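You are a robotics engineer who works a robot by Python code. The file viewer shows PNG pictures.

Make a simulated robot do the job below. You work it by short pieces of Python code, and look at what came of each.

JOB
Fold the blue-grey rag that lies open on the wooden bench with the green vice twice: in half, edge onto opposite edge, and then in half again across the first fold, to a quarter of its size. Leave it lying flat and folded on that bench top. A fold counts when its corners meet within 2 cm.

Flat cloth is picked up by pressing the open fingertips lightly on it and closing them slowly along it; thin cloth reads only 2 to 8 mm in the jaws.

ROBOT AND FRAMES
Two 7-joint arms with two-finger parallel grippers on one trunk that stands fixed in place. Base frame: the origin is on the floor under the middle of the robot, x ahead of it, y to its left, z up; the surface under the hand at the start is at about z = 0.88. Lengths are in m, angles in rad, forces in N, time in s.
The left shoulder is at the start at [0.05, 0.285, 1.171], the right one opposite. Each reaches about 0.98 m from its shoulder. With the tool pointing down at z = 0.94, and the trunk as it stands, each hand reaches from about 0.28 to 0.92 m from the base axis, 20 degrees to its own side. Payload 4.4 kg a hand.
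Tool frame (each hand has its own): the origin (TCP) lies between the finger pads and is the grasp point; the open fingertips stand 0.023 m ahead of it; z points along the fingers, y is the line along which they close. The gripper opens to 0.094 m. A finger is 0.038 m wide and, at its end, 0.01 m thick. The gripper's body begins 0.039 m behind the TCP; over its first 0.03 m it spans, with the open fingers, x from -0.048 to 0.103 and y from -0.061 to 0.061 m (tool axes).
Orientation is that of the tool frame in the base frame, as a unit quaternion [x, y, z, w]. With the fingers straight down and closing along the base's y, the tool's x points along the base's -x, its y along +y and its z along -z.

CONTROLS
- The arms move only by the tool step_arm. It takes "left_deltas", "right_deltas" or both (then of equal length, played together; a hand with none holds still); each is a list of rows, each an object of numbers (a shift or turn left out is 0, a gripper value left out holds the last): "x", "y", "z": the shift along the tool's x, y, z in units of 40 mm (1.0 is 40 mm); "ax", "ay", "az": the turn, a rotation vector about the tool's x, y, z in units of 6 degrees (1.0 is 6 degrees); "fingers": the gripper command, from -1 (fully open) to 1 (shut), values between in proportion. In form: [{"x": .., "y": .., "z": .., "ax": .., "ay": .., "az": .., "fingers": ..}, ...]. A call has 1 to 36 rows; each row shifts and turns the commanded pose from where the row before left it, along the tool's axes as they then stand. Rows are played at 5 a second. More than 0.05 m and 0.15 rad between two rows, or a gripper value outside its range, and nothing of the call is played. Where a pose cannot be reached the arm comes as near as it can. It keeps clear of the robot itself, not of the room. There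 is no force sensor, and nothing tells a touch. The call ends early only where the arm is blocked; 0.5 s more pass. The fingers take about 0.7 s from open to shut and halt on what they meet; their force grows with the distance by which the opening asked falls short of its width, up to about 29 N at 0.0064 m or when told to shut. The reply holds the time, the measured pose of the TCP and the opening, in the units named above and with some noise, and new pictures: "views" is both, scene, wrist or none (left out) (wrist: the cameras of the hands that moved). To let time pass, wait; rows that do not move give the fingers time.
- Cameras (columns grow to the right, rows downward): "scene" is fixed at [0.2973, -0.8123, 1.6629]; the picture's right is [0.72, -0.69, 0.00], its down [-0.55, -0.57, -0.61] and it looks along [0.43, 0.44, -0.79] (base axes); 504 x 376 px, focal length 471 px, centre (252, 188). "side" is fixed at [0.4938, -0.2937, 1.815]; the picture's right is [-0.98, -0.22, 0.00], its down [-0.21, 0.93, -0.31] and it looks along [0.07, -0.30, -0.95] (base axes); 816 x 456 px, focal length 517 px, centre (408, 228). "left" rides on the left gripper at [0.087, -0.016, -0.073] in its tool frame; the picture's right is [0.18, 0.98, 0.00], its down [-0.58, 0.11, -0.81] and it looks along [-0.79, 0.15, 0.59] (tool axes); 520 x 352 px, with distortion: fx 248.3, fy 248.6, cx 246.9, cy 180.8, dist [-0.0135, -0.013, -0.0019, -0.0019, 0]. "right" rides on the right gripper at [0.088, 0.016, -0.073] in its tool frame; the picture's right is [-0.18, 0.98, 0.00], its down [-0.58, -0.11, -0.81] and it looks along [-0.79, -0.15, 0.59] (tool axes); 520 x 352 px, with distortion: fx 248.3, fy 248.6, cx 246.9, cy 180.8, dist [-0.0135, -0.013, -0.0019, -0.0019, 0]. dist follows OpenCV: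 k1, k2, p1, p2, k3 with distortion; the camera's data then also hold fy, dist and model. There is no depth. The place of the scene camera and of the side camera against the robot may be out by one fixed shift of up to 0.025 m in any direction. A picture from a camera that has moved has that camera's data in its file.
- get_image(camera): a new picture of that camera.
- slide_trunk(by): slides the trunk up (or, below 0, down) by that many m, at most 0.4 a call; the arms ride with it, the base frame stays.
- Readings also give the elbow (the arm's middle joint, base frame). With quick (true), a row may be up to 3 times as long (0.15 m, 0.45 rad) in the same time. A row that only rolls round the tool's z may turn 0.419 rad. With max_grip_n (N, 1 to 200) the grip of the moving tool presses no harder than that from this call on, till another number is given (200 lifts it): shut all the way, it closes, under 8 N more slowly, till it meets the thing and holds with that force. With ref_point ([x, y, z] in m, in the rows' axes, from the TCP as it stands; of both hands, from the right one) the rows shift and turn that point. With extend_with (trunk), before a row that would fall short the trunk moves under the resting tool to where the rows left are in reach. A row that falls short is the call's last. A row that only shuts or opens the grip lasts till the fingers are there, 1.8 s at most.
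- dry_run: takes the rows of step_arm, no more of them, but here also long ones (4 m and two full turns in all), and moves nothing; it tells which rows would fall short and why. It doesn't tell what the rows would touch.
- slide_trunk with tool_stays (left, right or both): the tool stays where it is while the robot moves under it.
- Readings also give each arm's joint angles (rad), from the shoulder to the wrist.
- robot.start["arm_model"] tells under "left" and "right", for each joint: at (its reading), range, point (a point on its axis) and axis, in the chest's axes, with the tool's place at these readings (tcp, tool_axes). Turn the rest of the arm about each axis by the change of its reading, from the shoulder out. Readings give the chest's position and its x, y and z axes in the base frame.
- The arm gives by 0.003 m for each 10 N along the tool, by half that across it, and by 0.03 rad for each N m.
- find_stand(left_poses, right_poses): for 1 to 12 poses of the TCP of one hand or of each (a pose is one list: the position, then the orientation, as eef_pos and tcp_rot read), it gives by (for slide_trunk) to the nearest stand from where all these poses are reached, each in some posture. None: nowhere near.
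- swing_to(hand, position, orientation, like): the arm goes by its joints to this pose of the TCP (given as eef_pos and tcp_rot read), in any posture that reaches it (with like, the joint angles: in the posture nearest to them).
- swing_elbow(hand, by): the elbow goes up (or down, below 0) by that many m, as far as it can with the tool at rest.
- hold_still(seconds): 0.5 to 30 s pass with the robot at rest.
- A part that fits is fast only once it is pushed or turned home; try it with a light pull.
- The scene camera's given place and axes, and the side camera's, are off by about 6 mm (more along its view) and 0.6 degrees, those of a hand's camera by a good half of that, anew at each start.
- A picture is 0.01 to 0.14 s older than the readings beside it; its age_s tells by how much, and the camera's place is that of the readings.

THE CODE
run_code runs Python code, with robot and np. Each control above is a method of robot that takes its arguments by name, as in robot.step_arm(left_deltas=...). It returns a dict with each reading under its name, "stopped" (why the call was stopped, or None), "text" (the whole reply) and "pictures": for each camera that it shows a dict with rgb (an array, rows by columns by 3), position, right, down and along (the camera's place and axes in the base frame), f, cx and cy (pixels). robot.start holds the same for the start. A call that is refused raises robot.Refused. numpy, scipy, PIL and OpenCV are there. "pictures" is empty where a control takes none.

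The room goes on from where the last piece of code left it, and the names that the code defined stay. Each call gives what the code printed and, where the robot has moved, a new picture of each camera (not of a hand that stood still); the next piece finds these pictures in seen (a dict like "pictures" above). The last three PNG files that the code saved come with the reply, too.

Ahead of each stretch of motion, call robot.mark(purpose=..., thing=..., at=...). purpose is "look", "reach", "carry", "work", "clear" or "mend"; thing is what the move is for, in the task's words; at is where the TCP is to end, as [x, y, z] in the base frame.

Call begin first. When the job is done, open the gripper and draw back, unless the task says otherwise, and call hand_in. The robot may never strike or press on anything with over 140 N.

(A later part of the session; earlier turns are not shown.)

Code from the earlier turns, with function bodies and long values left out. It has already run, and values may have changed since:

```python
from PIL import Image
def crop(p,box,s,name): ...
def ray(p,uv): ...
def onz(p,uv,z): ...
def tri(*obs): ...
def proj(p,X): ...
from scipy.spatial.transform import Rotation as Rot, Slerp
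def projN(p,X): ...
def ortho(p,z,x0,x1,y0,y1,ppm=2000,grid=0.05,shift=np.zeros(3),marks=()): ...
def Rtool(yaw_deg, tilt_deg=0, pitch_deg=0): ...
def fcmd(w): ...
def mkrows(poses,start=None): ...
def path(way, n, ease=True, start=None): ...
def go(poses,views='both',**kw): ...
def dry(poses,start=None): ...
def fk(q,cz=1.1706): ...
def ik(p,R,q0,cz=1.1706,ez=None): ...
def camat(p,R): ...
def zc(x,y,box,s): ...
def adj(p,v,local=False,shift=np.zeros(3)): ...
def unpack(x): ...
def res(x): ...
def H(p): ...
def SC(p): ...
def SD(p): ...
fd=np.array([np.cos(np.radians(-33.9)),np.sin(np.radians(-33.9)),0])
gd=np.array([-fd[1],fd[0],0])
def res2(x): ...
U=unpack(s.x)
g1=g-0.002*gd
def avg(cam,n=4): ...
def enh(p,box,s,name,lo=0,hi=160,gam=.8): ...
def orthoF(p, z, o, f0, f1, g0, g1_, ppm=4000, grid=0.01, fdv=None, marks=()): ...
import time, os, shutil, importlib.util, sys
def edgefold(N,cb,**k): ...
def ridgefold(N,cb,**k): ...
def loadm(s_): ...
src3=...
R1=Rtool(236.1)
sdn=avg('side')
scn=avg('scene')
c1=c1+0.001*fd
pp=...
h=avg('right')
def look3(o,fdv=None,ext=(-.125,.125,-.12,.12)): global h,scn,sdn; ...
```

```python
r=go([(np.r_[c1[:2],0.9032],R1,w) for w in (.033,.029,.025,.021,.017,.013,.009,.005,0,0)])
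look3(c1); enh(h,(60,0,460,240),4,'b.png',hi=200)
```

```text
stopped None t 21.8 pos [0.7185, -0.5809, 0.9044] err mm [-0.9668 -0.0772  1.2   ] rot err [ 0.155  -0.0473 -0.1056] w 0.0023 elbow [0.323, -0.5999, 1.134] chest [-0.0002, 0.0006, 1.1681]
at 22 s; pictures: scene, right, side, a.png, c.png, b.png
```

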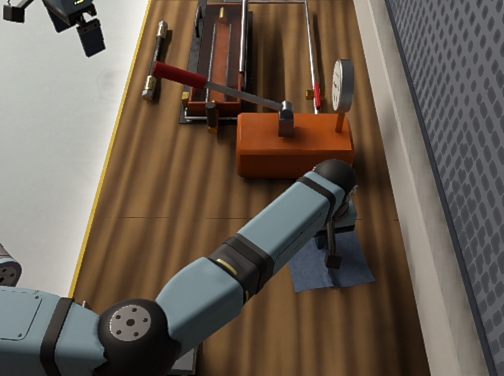

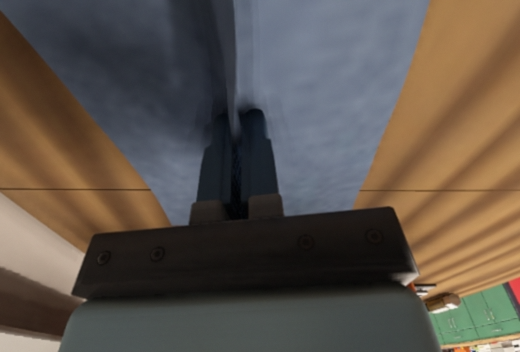

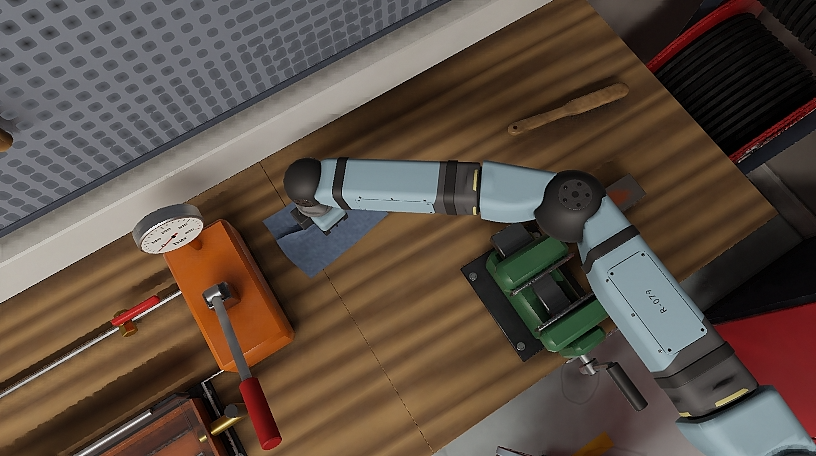

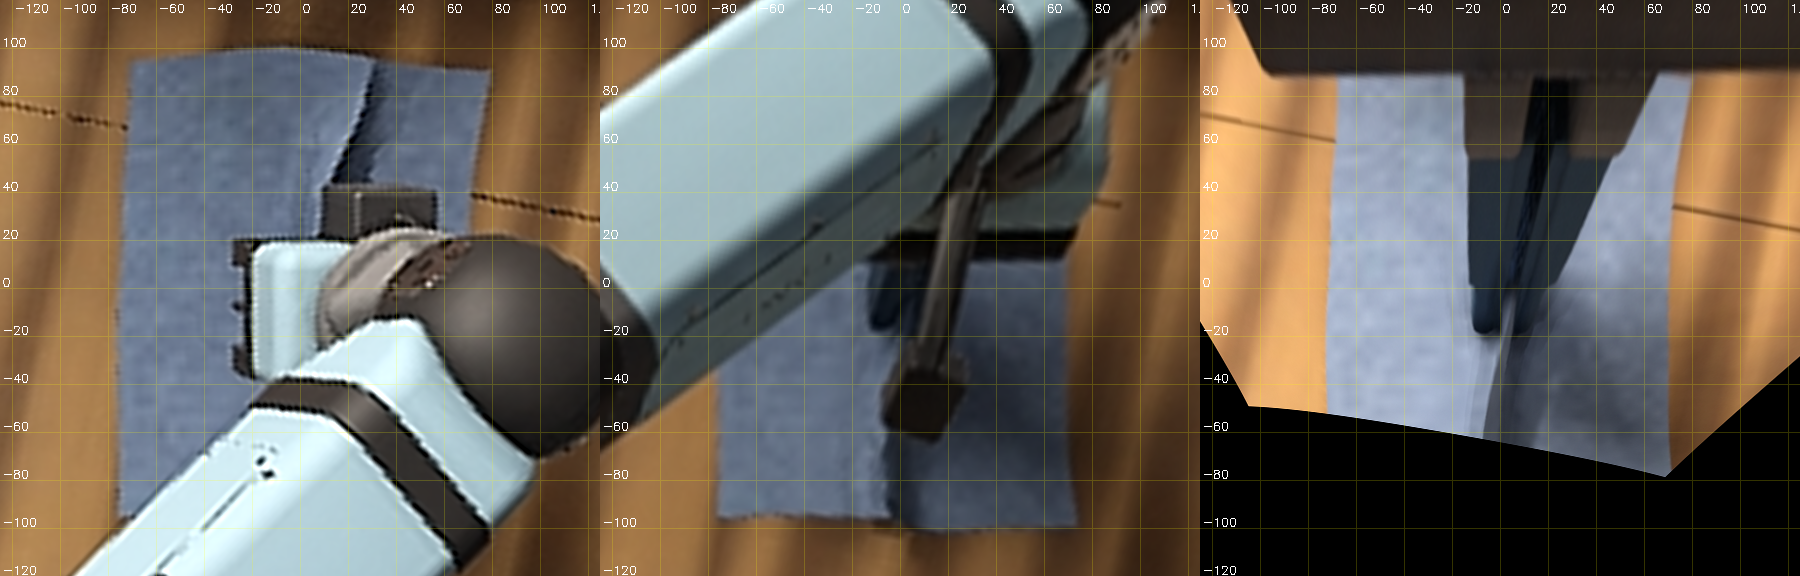

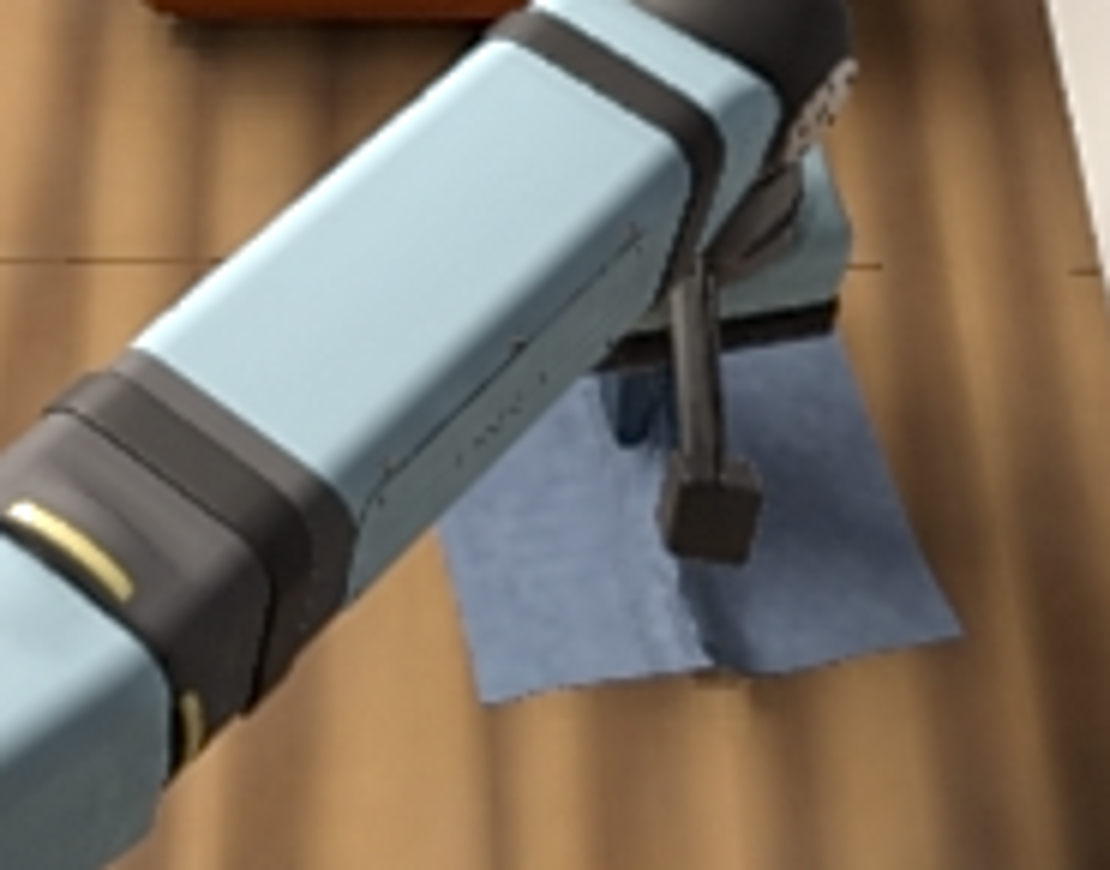

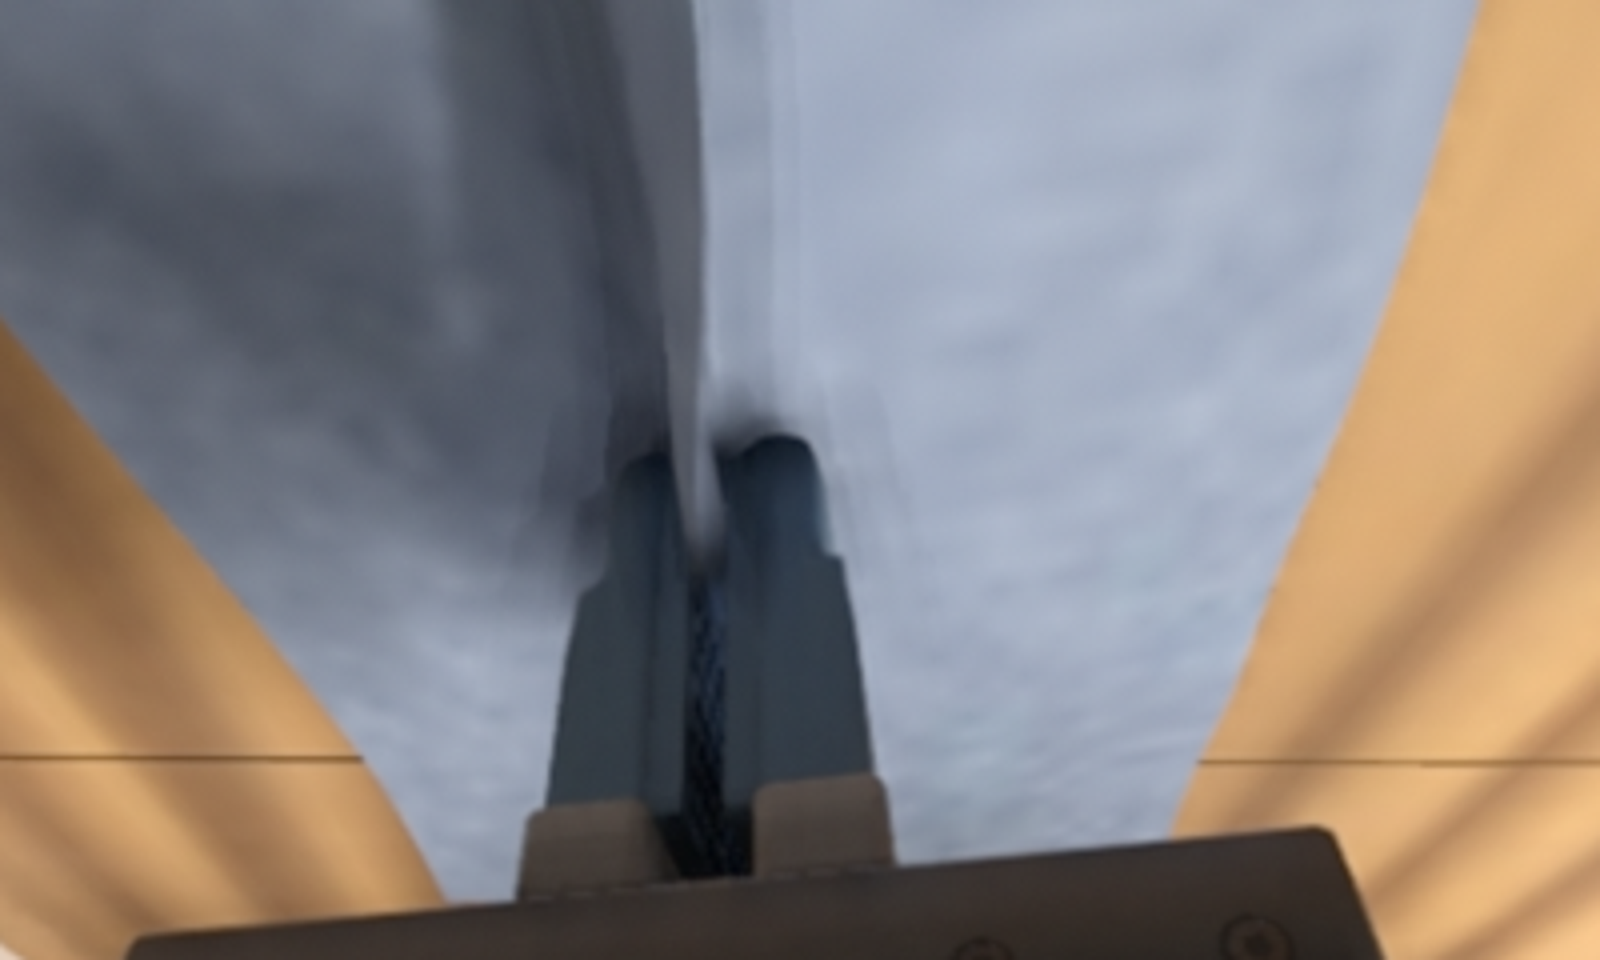

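```python
robot.mark(purpose="work",thing="first fold of the rag: lift the fold line so the edges meet",at=[float(c1[0]),float(c1[1]),0.99])
r=go(path([(np.r_[c1[:2],0.965],R1,0)],8))
look3(c1); enh(h,(60,0,460,240),3,'a.png',hi=200)
```

```text
stopped None t 23.9 pos [0.7186, -0.5813, 0.9646] err mm [-0.8668 -0.4772 -0.4   ] rot err [ 0.155  -0.0473 -0.1056] w 0.0023 elbow [0.3206, -0.6067, 1.1598] chest [0.0005, -0.0003, 1.1728]
at 24 s; pictures: scene, right, side, b.png, c.png, a.png
```

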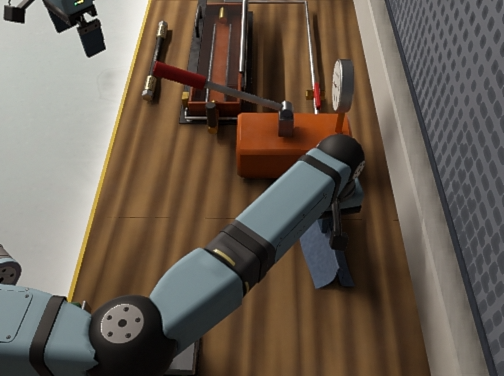

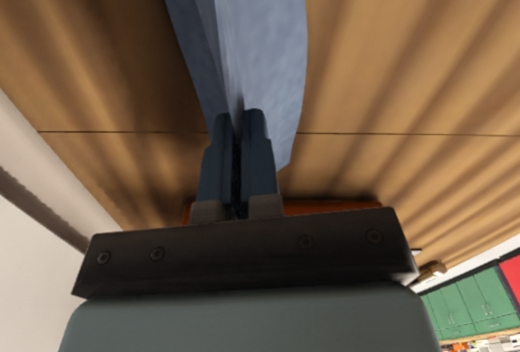

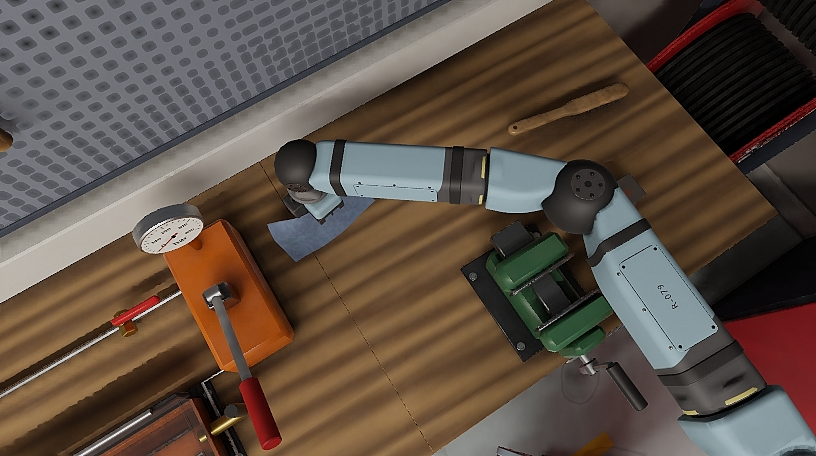

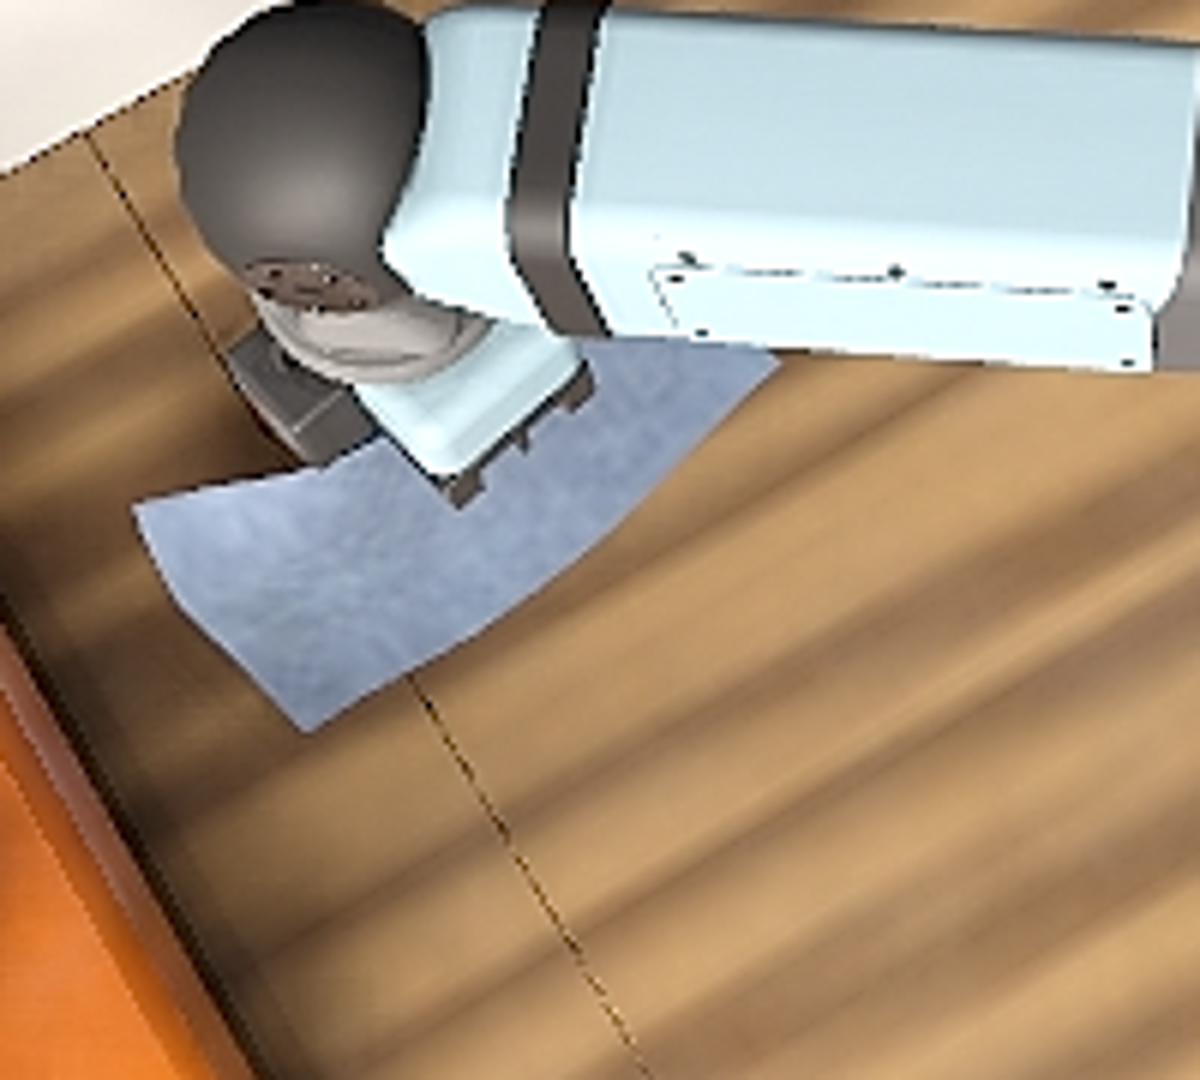

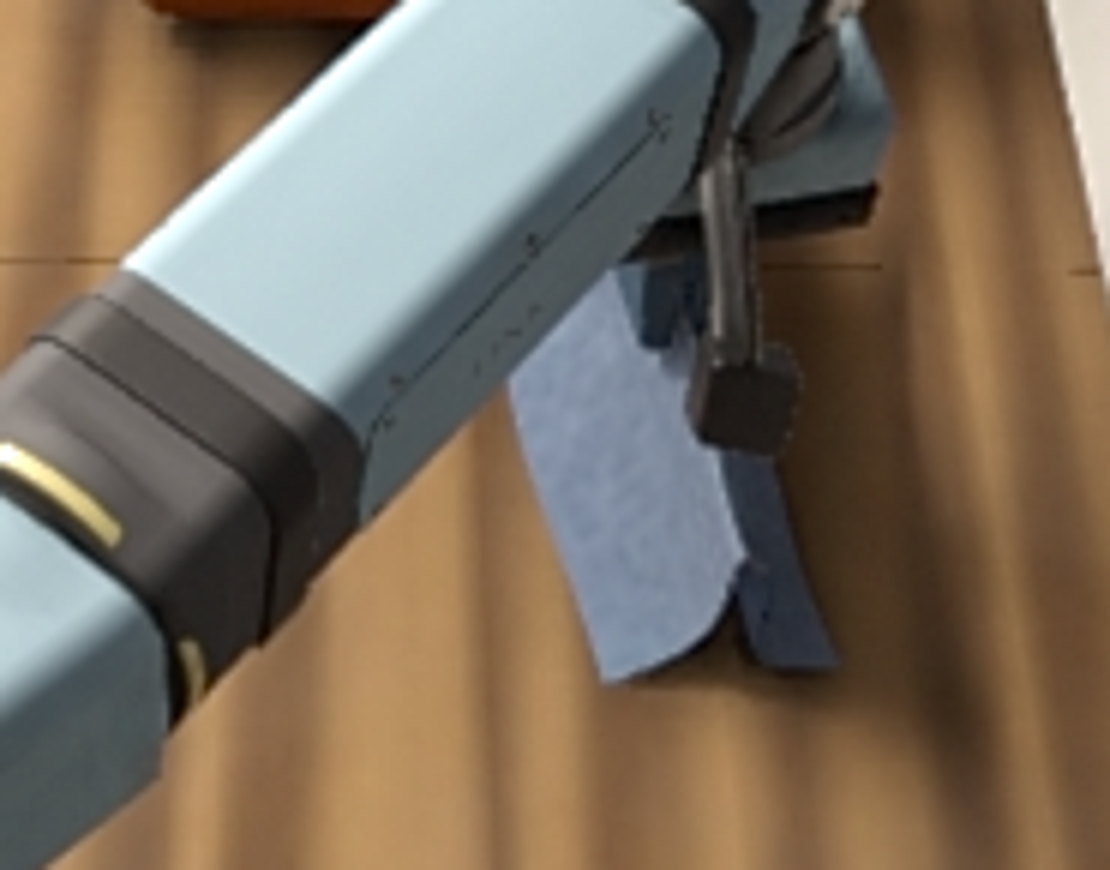

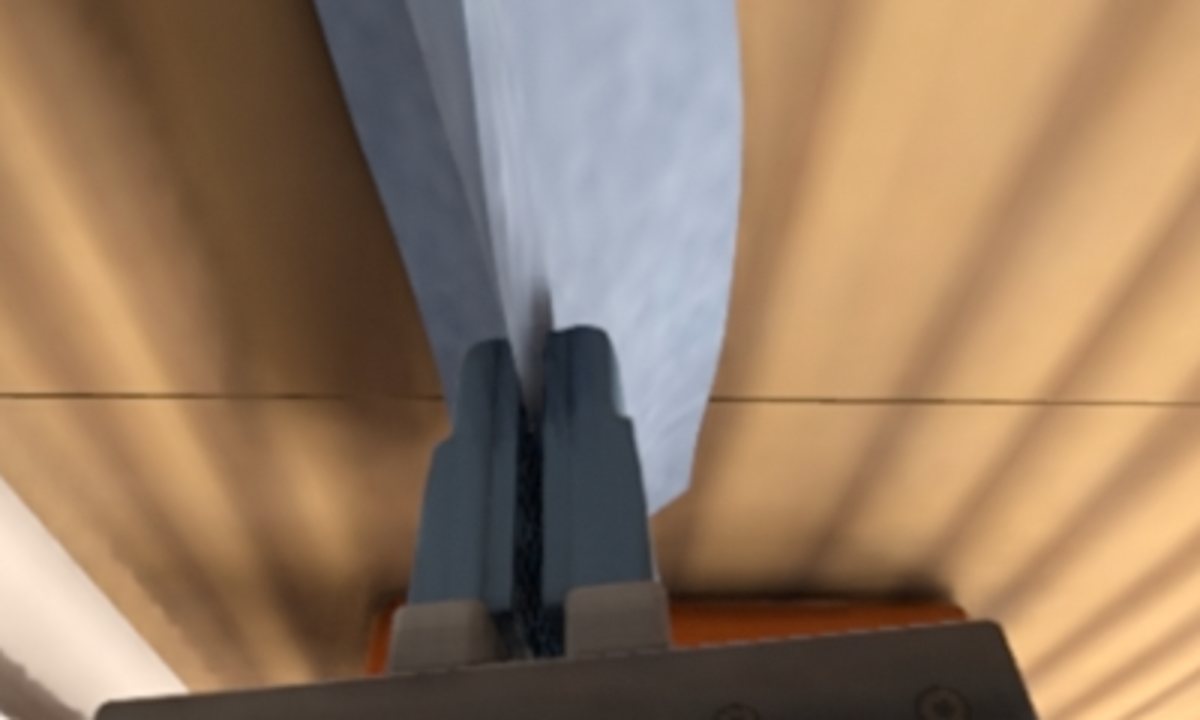

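```python
r=go(path([(np.r_[c1[:2],1.0],R1,0)],5))
look3(c1); enh(h,(60,0,460,240),3,'a.png',hi=200)
```

```text
stopped None t 25.4 pos [0.7196, -0.5806, 1.0003] err mm [0.1332 0.2228 0.3   ] rot err [ 0.155  -0.0473 -0.1056] w 0.0023 elbow [0.3174, -0.6097, 1.1729] chest [0.0006, -0.0004, 1.1728]
at 28 s; pictures: scene, right, side, b.png, c.png, a.png
```

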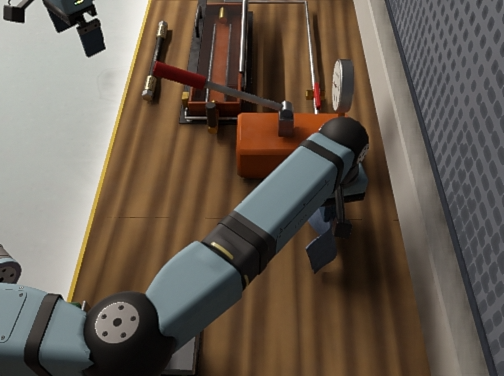

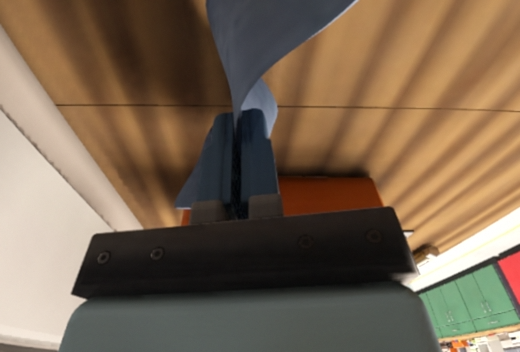

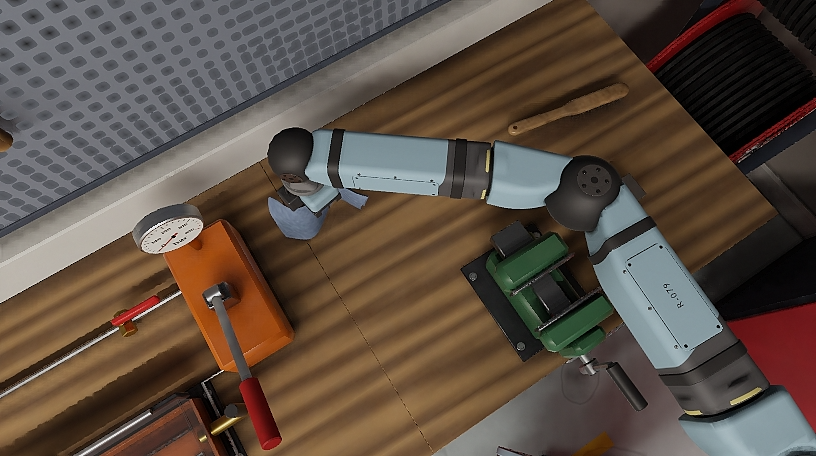

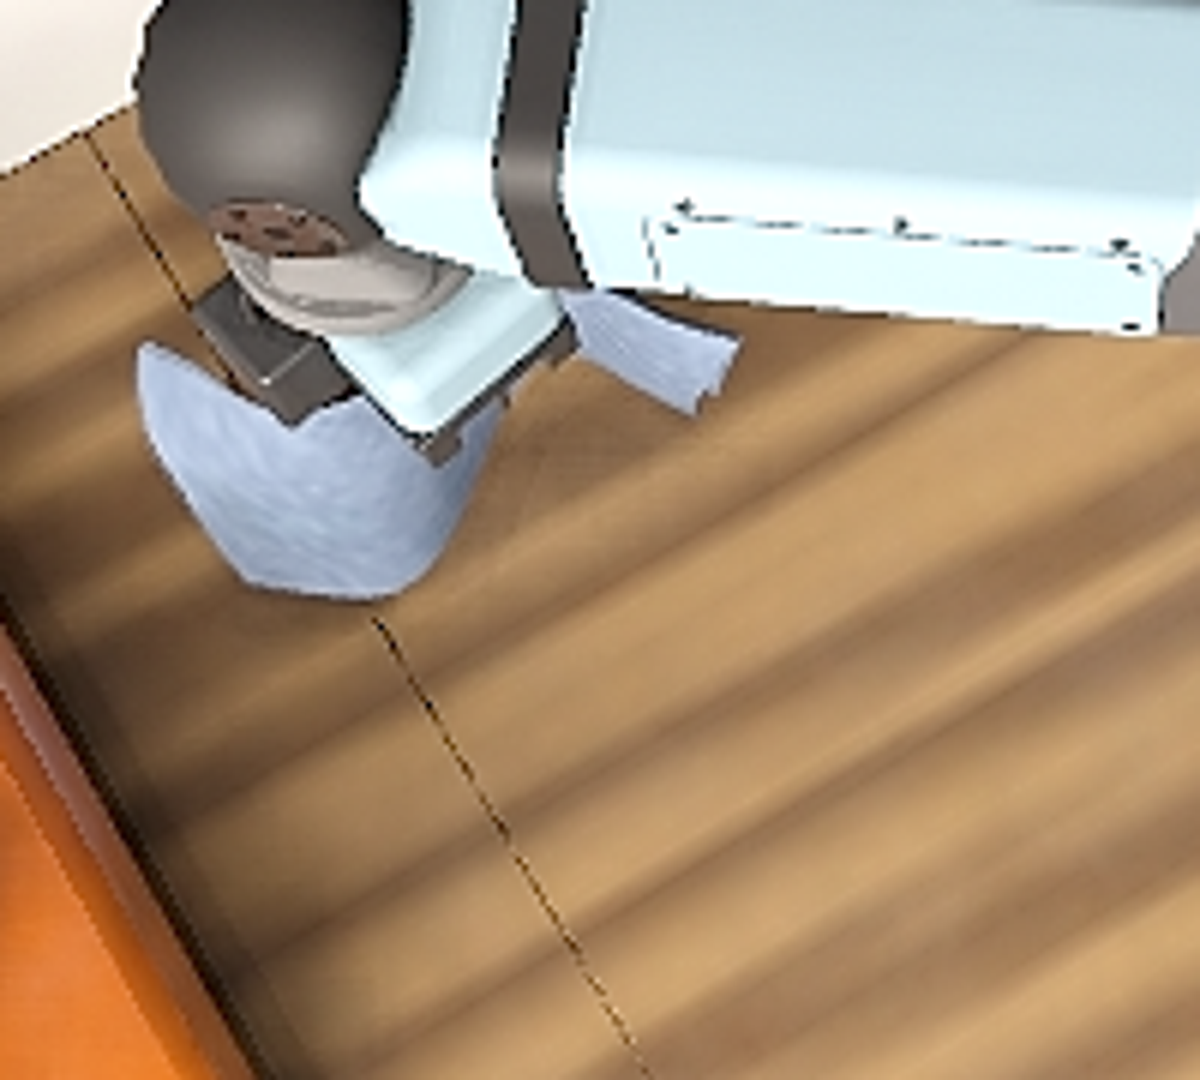

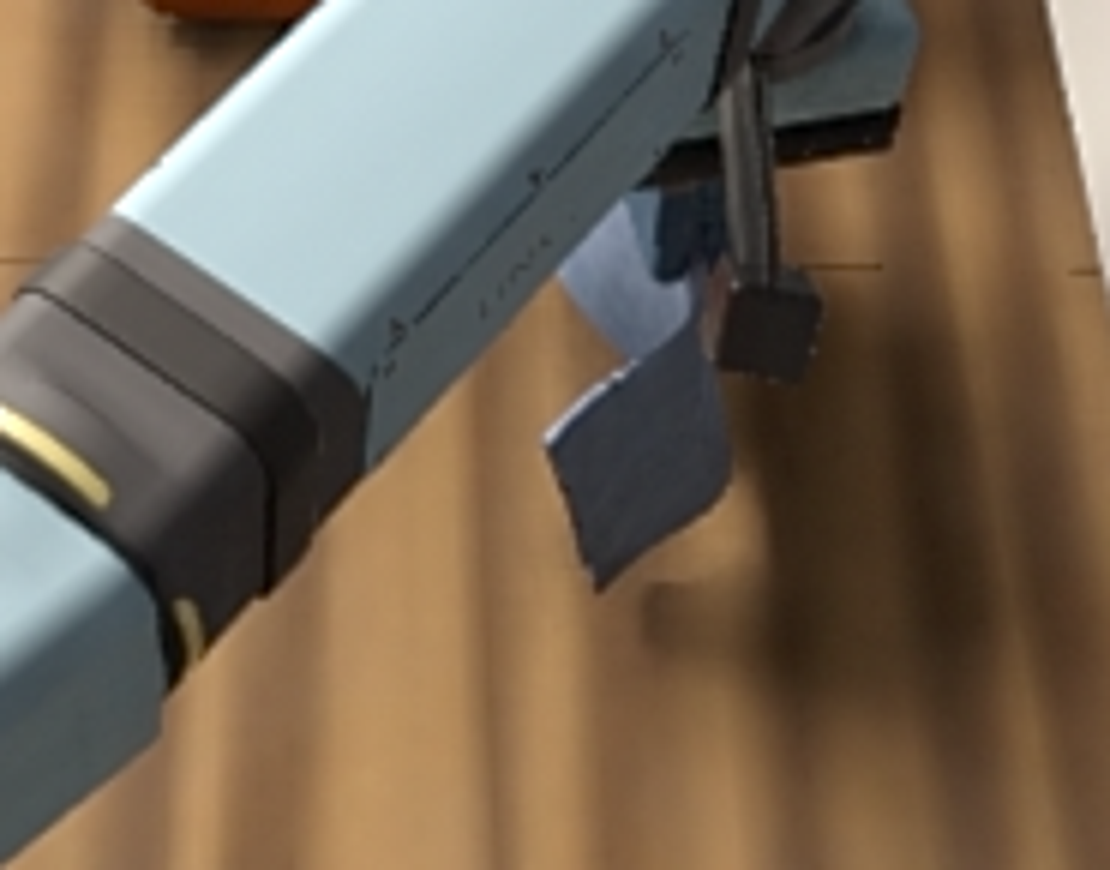

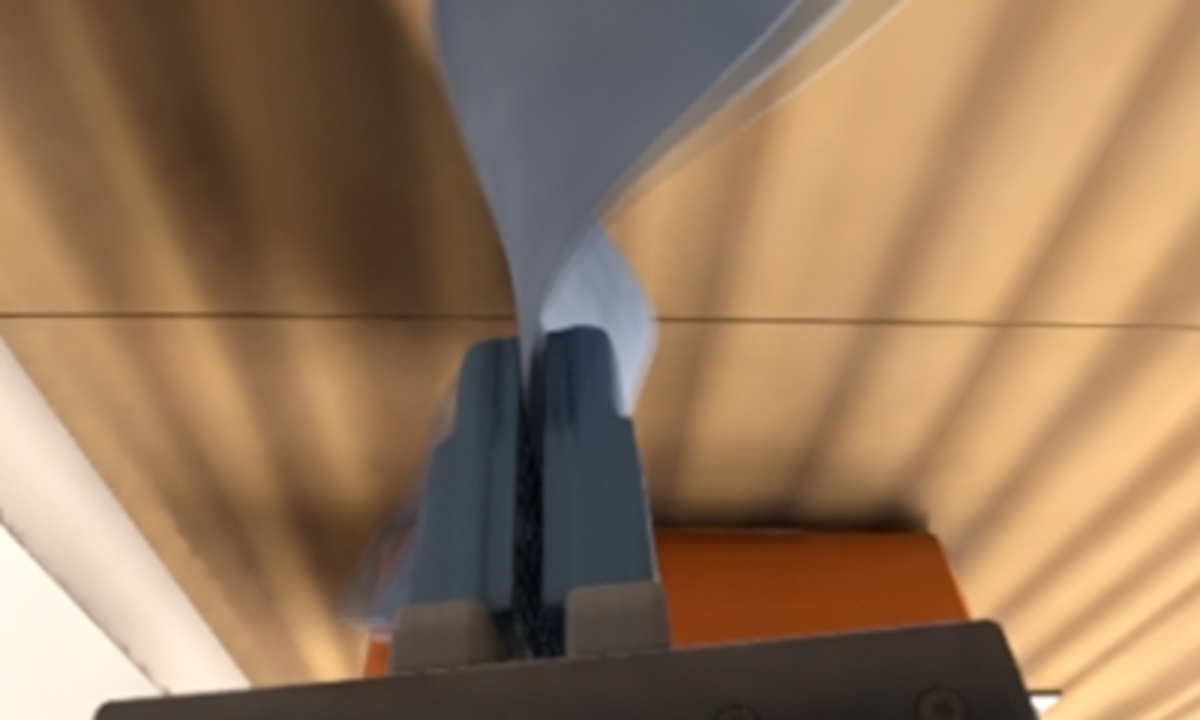

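```python
h=avg('right',2); sdn=avg('side',3); scn=avg('scene',3)
enh(h,(130,0,400,240),4,'a.png',hi=200); enh(sdn,(255,175,385,250),10,'b.png',hi=200); enh(scn,(290,180,380,290),9,'c.png',hi=150)
```

```text
at 28 s; pictures: a.png, b.png, c.png
```

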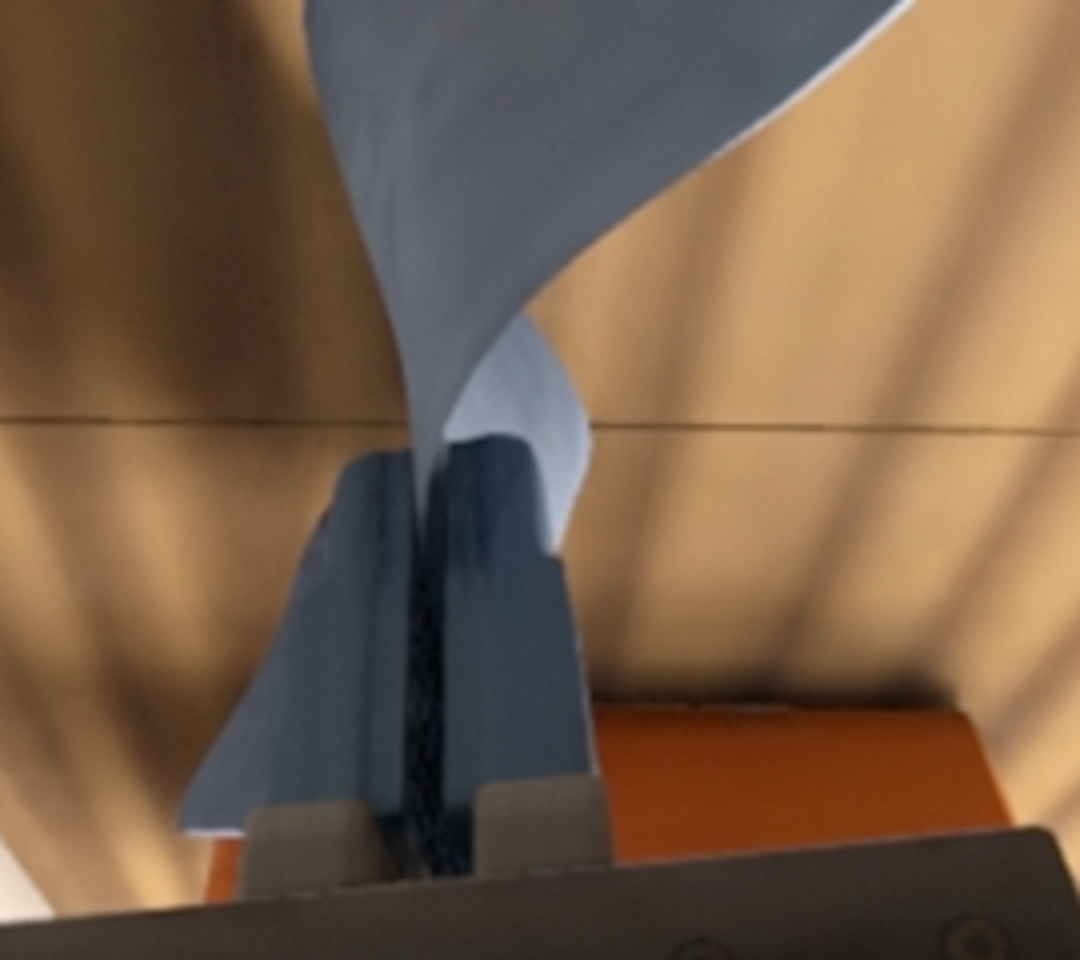

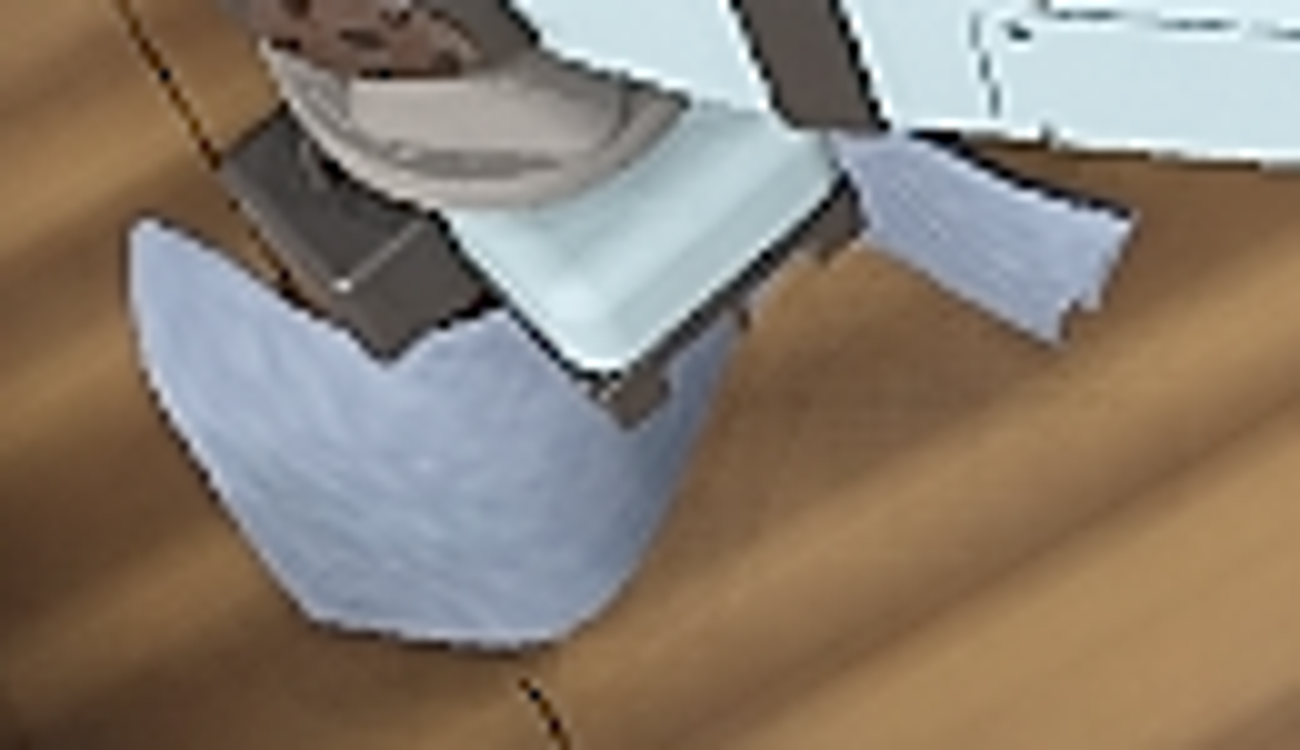

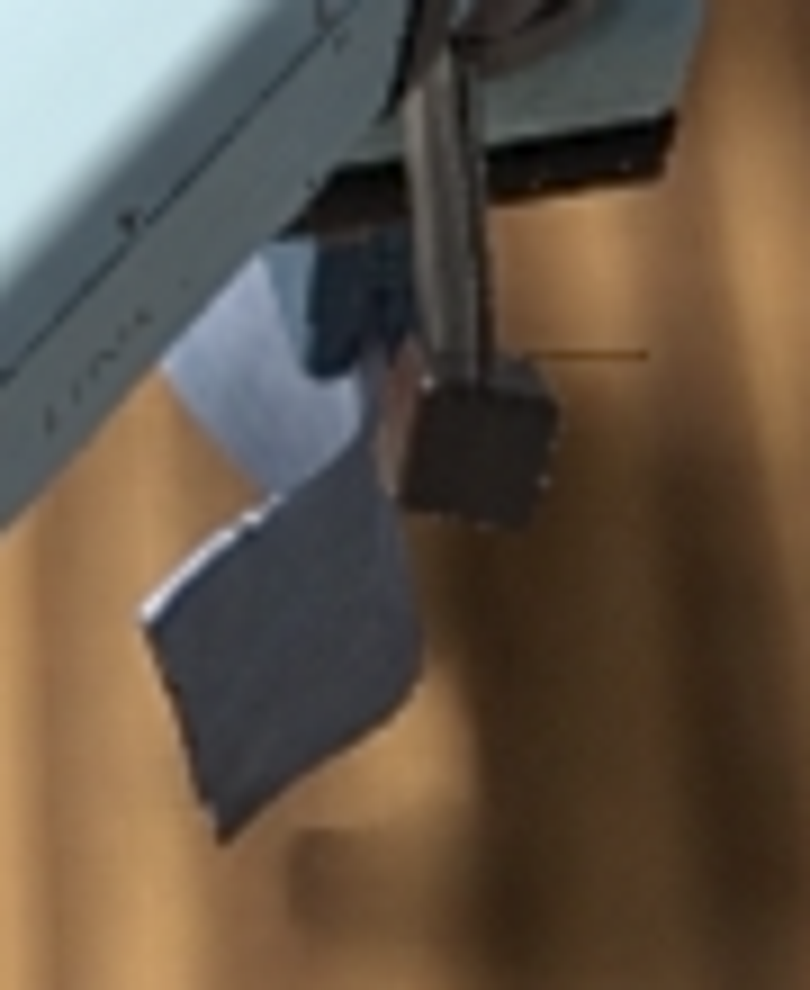

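```python
def F(X,o=None,fv=None):
    o=c1 if o is None else o; fv=fd if fv is None else fv; gv=np.array([-fv[1],fv[0],0]); d=np.array(X)-np.r_[o[:2],.88]; return np.round(np.array([d@fv,d@gv,d[2]])*1000,1)
for nm,ob in {'vice crest':((SD(sdn),(368.8,196.5)),(SC(scn),(305.8,248.3))),'C':((SD(sdn),(364.8,205.5)),(SC(scn),(314.7,273.7))),'D':((SD(sdn),(360.8,209.5)),(SC(scn),(314,272))),'pump crest':((SD(sdn),(268.8,196.8)),(H(h),(175.5,208.3)))}.items():
    X,e=tri(*ob); print(nm,F(X),np.round(e,4))
# one sheet standing for the two layers
src4=src3.replace("def __init__(s,N=9,","def __init__(s,N=9,M=5,flip=False,")
src4=src4.replace("np.meshgrid(np.arange(N),np.arange(N),indexing='ij')","np.meshgrid(np.arange(M),np.arange(N),indexing='ij')").replace("np.full(N*N,.001)","np.full(M*N,.001)").replace("for i in range(N-1):\n            for j","for i in range(M-1):\n            for j").replace("T+=[(a,b,cc),(a,cc,d)]","T+=([(a,b,d),(b,cc,d)] if (flip==1 or (flip==2 and (i+j)%2)) else [(a,b,cc),(a,cc,d)])").replace("n=N*N;","n=M*N;").replace("w=np.zeros(s.N**2)","w=np.zeros(len(s.x))").replace("if s.k%5==0: s.cands()","s.C=None")
m2=loadm(src4)
def hang(cb,flip=0,kd=1.,mu=.6,ztip=.097,sgn=(1,1),N=9,M=5):
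    c=m2.Cloth(N=N,M=M,c=cb,flip=flip,kdiag=kd,mu=mu)
    u,v=c.uv.T; c.x=np.c_[-0.004*np.where(v<0,sgn[0],sgn[1])*np.sign(-v)*(v/.098)**2,v,ztip+.0245-u+.001]
    ids=[i for i in range(len(u)) if u[i]<.03 and abs(v[i])<.026]; c.pin=np.eye(len(u))[ids]; c.O=np.array([0,0,ztip+.023]); c.loc=np.c_[np.zeros(len(ids)),v[ids],.0015-u[ids]]; c.th=0
    c.pin=np.array([c.pin[k] if abs(v[i])<.01 else .75*c.pin[k]+.25*np.eye(len(u))[int(round(u[i]/c.l))*N+N//2] for k,i in enumerate(ids)]); c.loc[:,1]*=.75
    m2.move(c,[[0,ztip+.023,0]],1.6); return c
for flip,kd in ((2,1.),(0,1.),(2,.02)):
  for cb in (.008,.012,.016,.02):
    c=hang(cb,flip,kd); print(flip,kd,cb,np.round(c.x[[0,36,8,44]]*1000).tolist())
```

```text
vice crest [-59.9 -69.4 108.8] [0.0002 0.0002]
C [-35.3 -71.1  13.1] [0.0003 0.0003]
D [-32.8 -62.1   2.1] [0. 0.]
pump crest [ 61.9  55.4 101.3] [0.0001 0.0001]
2 1.0 0.008 [[-6.0, -46.0, 73.0], [-36.0, -36.0, 11.0], [3.0, 45.0, 73.0], [36.0, 40.0, 12.0]]
2 1.0 0.012 [[-2.0, -41.0, 73.0], [-36.0, -49.0, 12.0], [2.0, 41.0, 73.0], [36.0, 49.0, 12.0]]
2 1.0 0.016 [[-19.0, -22.0, 75.0], [-44.0, -57.0, 14.0], [19.0, 22.0, 75.0], [44.0, 57.0, 14.0]]
2 1.0 0.02 [[-57.0, -37.0, 98.0], [-33.0, -73.0, 15.0], [57.0, 37.0, 98.0], [33.0, 73.0, 15.0]]
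0 1.0 0.008 [[18.0, -80.0, 99.0], [-12.0, -52.0, 10.0], [-5.0, 31.0, 49.0], [52.0, 37.0, 12.0]]
0 1.0 0.012 [[48.0, -61.0, 101.0], [11.0, -57.0, 10.0], [-5.0, 26.0, 48.0], [43.0, 41.0, 11.0]]
0 1.0 0.016 [[-51.0, -61.0, 103.0], [-18.0, -60.0, 11.0], [4.0, 19.0, 49.0], [21.0, 86.0, 17.0]]
0 1.0 0.02 [[-47.0, -75.0, 109.0], [-24.0, -73.0, 14.0], [18.0, 17.0, 51.0], [20.0, 81.0, 15.0]]
2 0.02 0.008 [[-21.0, -28.0, 65.0], [-15.0, -54.0, 1.0], [21.0, 28.0, 65.0], [15.0, 54.0, 1.0]]
2 0.02 0.012 [[-2.0, -33.0, 64.0], [-8.0, -54.0, 1.0], [2.0, 33.0, 64.0], [8.0, 54.0, 1.0]]
2 0.02 0.016 [[15.0, -47.0, 67.0], [-6.0, -65.0, 1.0], [-15.0, 47.0, 67.0], [6.0, 65.0, 1.0]]
2 0.02 0.02 [[25.0, -74.0, 82.0], [-15.0, -74.0, 1.0], [-25.0, 74.0, 82.0], [15.0, 74.0, 1.0]]
at 28 s; pictures: none, as the robot has not moved
```

```python
import copy
cases=[(.021,2,1.,.5),(.025,2,1.,.9),(.025,0,1.,.5),(.022,1,1.,.9)]
HG=[hang(cb,fl,kd,mu) for cb,fl,kd,mu in cases]
for c in HG: print(np.round(c.x[[0,36,8,44]]*1000).tolist())
paths={'diag':[[-.03,.095,-15],[-.06,.07,-30],[-.09,.045,-42],[-.11,.03,-50]],
'arc':[[-.04,.112,-20],[-.07,.095,-35],[-.10,.06,-48],[-.115,.03,-55]],
'tiltfirst':[[-.03,.105,-35],[-.06,.08,-55],[-.09,.05,-55],[-.12,.03,-55]]}
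def trial(c0,w,T=2.0):
    c=copy.deepcopy(c0); c.snaps=[c.x.copy()]
    m2.move(c,w[:2],T/2); m2.move(c,w[2:],T/2); c.run(.7); return c
t=time.time(); ims=[]
for k,w in paths.items():
    rs=[trial(c,w) for c in HG]
    print(k,[(round(c.x[:,2].max()*1000),round(np.linalg.norm(c.x[0]-c.x[44])*1000),round(np.linalg.norm(c.x[8]-c.x[36])*1000)) for c in rs])
    ims.append(np.vstack([m2.sheet(c,((60,35),),c0=(-.05,0,.04)) for c in rs]))
print(time.time()-t)
for n,i in zip('abc',ims): Image.fromarray(i).save(n+'.png')
```

```text
[[-58.0, -48.0, 103.0], [-30.0, -76.0, 15.0], [58.0, 48.0, 103.0], [30.0, 76.0, 15.0]]
[[-44.0, -81.0, 113.0], [-21.0, -87.0, 18.0], [44.0, 81.0, 113.0], [21.0, 87.0, 18.0]]
[[6.0, -98.0, 118.0], [6.0, -94.0, 20.0], [58.0, 37.0, 86.0], [13.0, 79.0, 13.0]]
[[-42.0, -23.0, 61.0], [-13.0, -87.0, 16.0], [41.0, 83.0, 112.0], [24.0, 80.0, 16.0]]
diag [(1, 155, 219), (1, 219, 219), (1, 219, 219), (1, 187, 219)]
arc [(35, 172, 97), (36, 95, 93), (1, 219, 219), (34, 128, 122)]
tiltfirst [(25, 140, 131), (1, 139, 139), (1, 219, 219), (1, 104, 110)]
7.38091254234314
at 28 s; pictures: a.png, b.png, c.png
```

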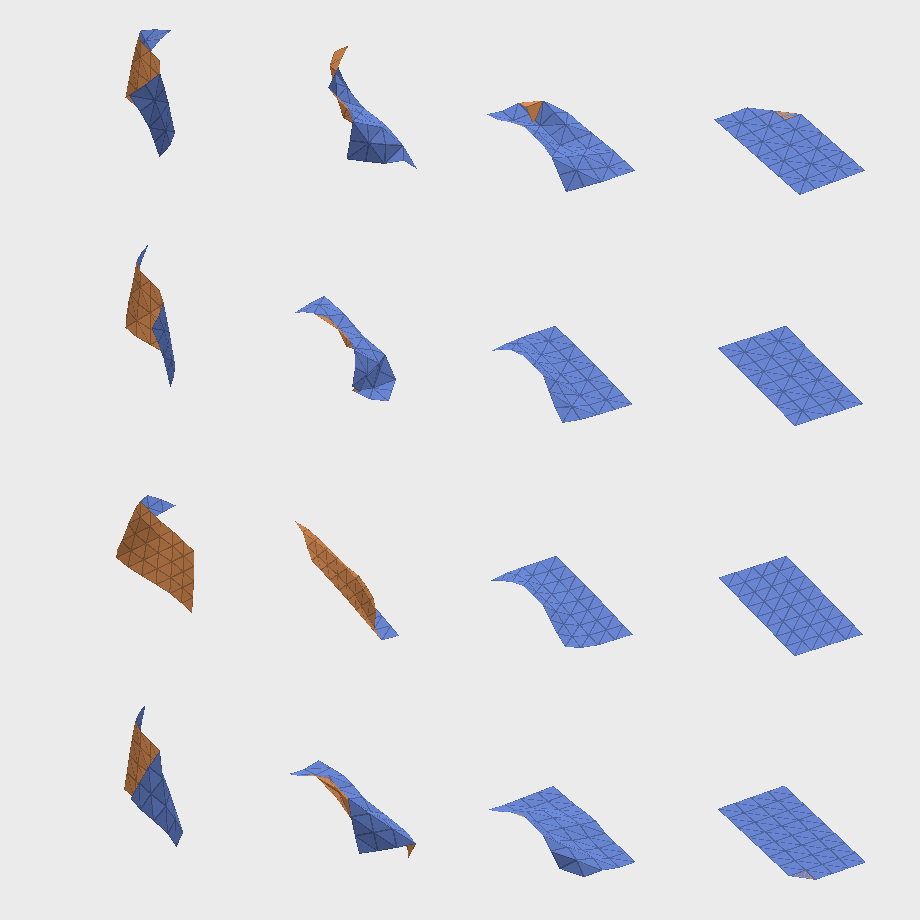

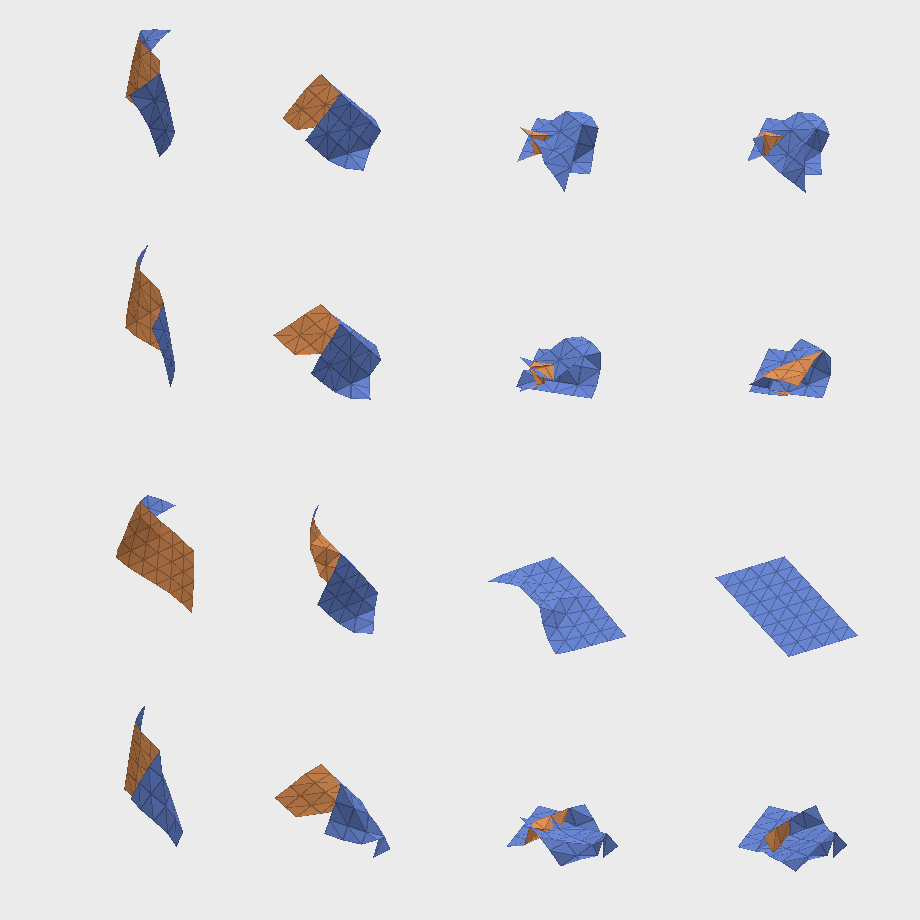

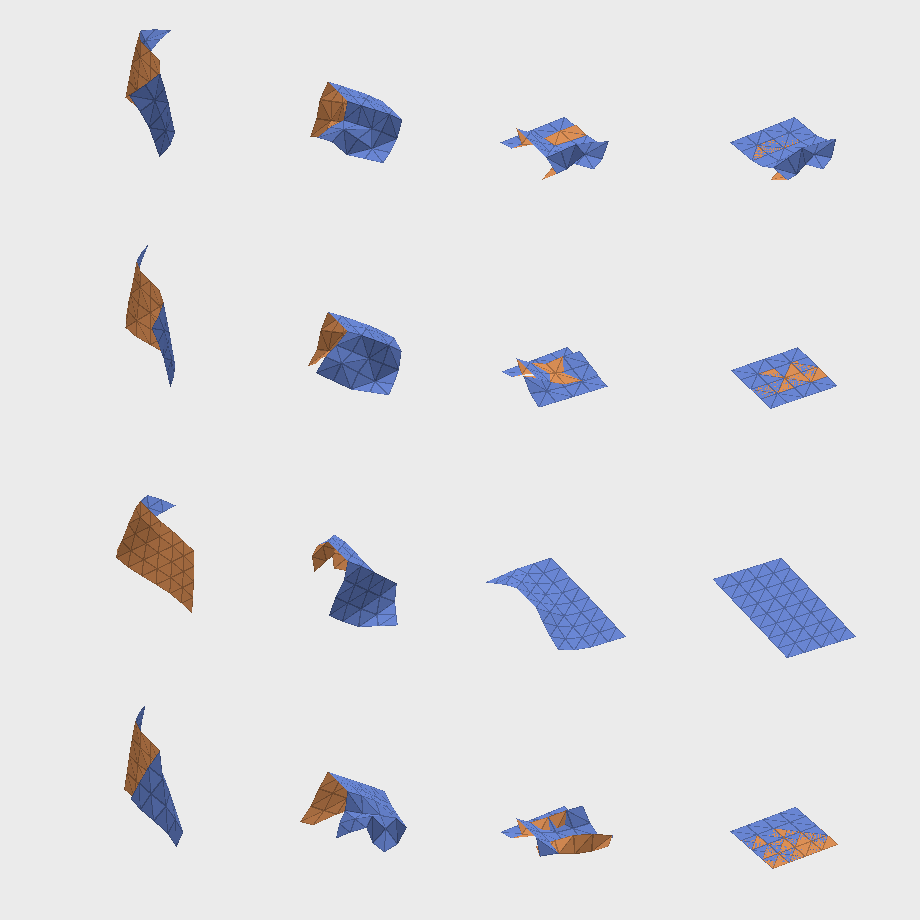

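```python
def fitflat(c):
    X=c.x-c.x.mean(0); Y=np.c_[c.uv,np.zeros(len(c.uv))]; Y=Y-Y.mean(0); Rk,_=Rot.align_vectors(X,Y); return np.linalg.norm(Rk.apply(Y)-X,axis=1).max()
cases=[(.021,2,1.,.4),(.022,2,1.,1.),(.024,2,1.,.7),(.024,0,1.,.5),(.023,1,1.,1.),(.026,1,1.,.5)]
HG=[hang(cb,fl,kd,mu) for cb,fl,kd,mu in cases]
def trial2(c0,w,v=.08):
    c=copy.deepcopy(c0); c.snaps=[c.x.copy()]
    for p in w:
        d=np.hypot(p[0]-c.O[0],p[1]-c.O[2])+abs(p[2]-c.th)*.0008; m2.move(c,[p],d/v)
    c.run(.6); return c
paths={}
for nm,k in (('k.6',.6),('k1',1.),('k1.6',1.6)):
    paths[nm]=[[-k*.04,.08,0],[-k*.075,.045,0],[-k*.075-.035,.03,-45]]
paths['counter']=[[-.04,.08,15],[-.075,.045,10],[-.11,.03,-45]]
paths['downdrag']=[[-.01,.095,0],[-.06,.08,0],[-.10,.045,0],[-.135,.03,-45]]
paths['slight']=[[-.04,.08,-8],[-.075,.045,-20],[-.11,.03,-45]]
t=time.time(); RES={}
for k,w in paths.items():
    RES[k]=[trial2(c,w) for c in HG]; print(k,[round(fitflat(c)*1000) for c in RES[k]])
print(time.time()-t)
for n,k in zip('abc',('k1','counter','k1.6')): Image.fromarray(np.vstack([m2.sheet(c,((60,35),),c0=(-.05,0,.04)) for c in RES[k]])).save(n+'.png')
```

```text
k.6 [70, 38, 0, 69, 70, 0]
k1 [136, 45, 0, 0, 94, 0]
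k1.6 [118, 114, 0, 0, 94, 0]
counter [119, 95, 85, 133, 94, 0]
downdrag [67, 42, 0, 0, 0, 0]
slight [44, 0, 0, 0, 0, 0]
25.985013246536255
at 28 s; pictures: a.png, b.png, c.png
```

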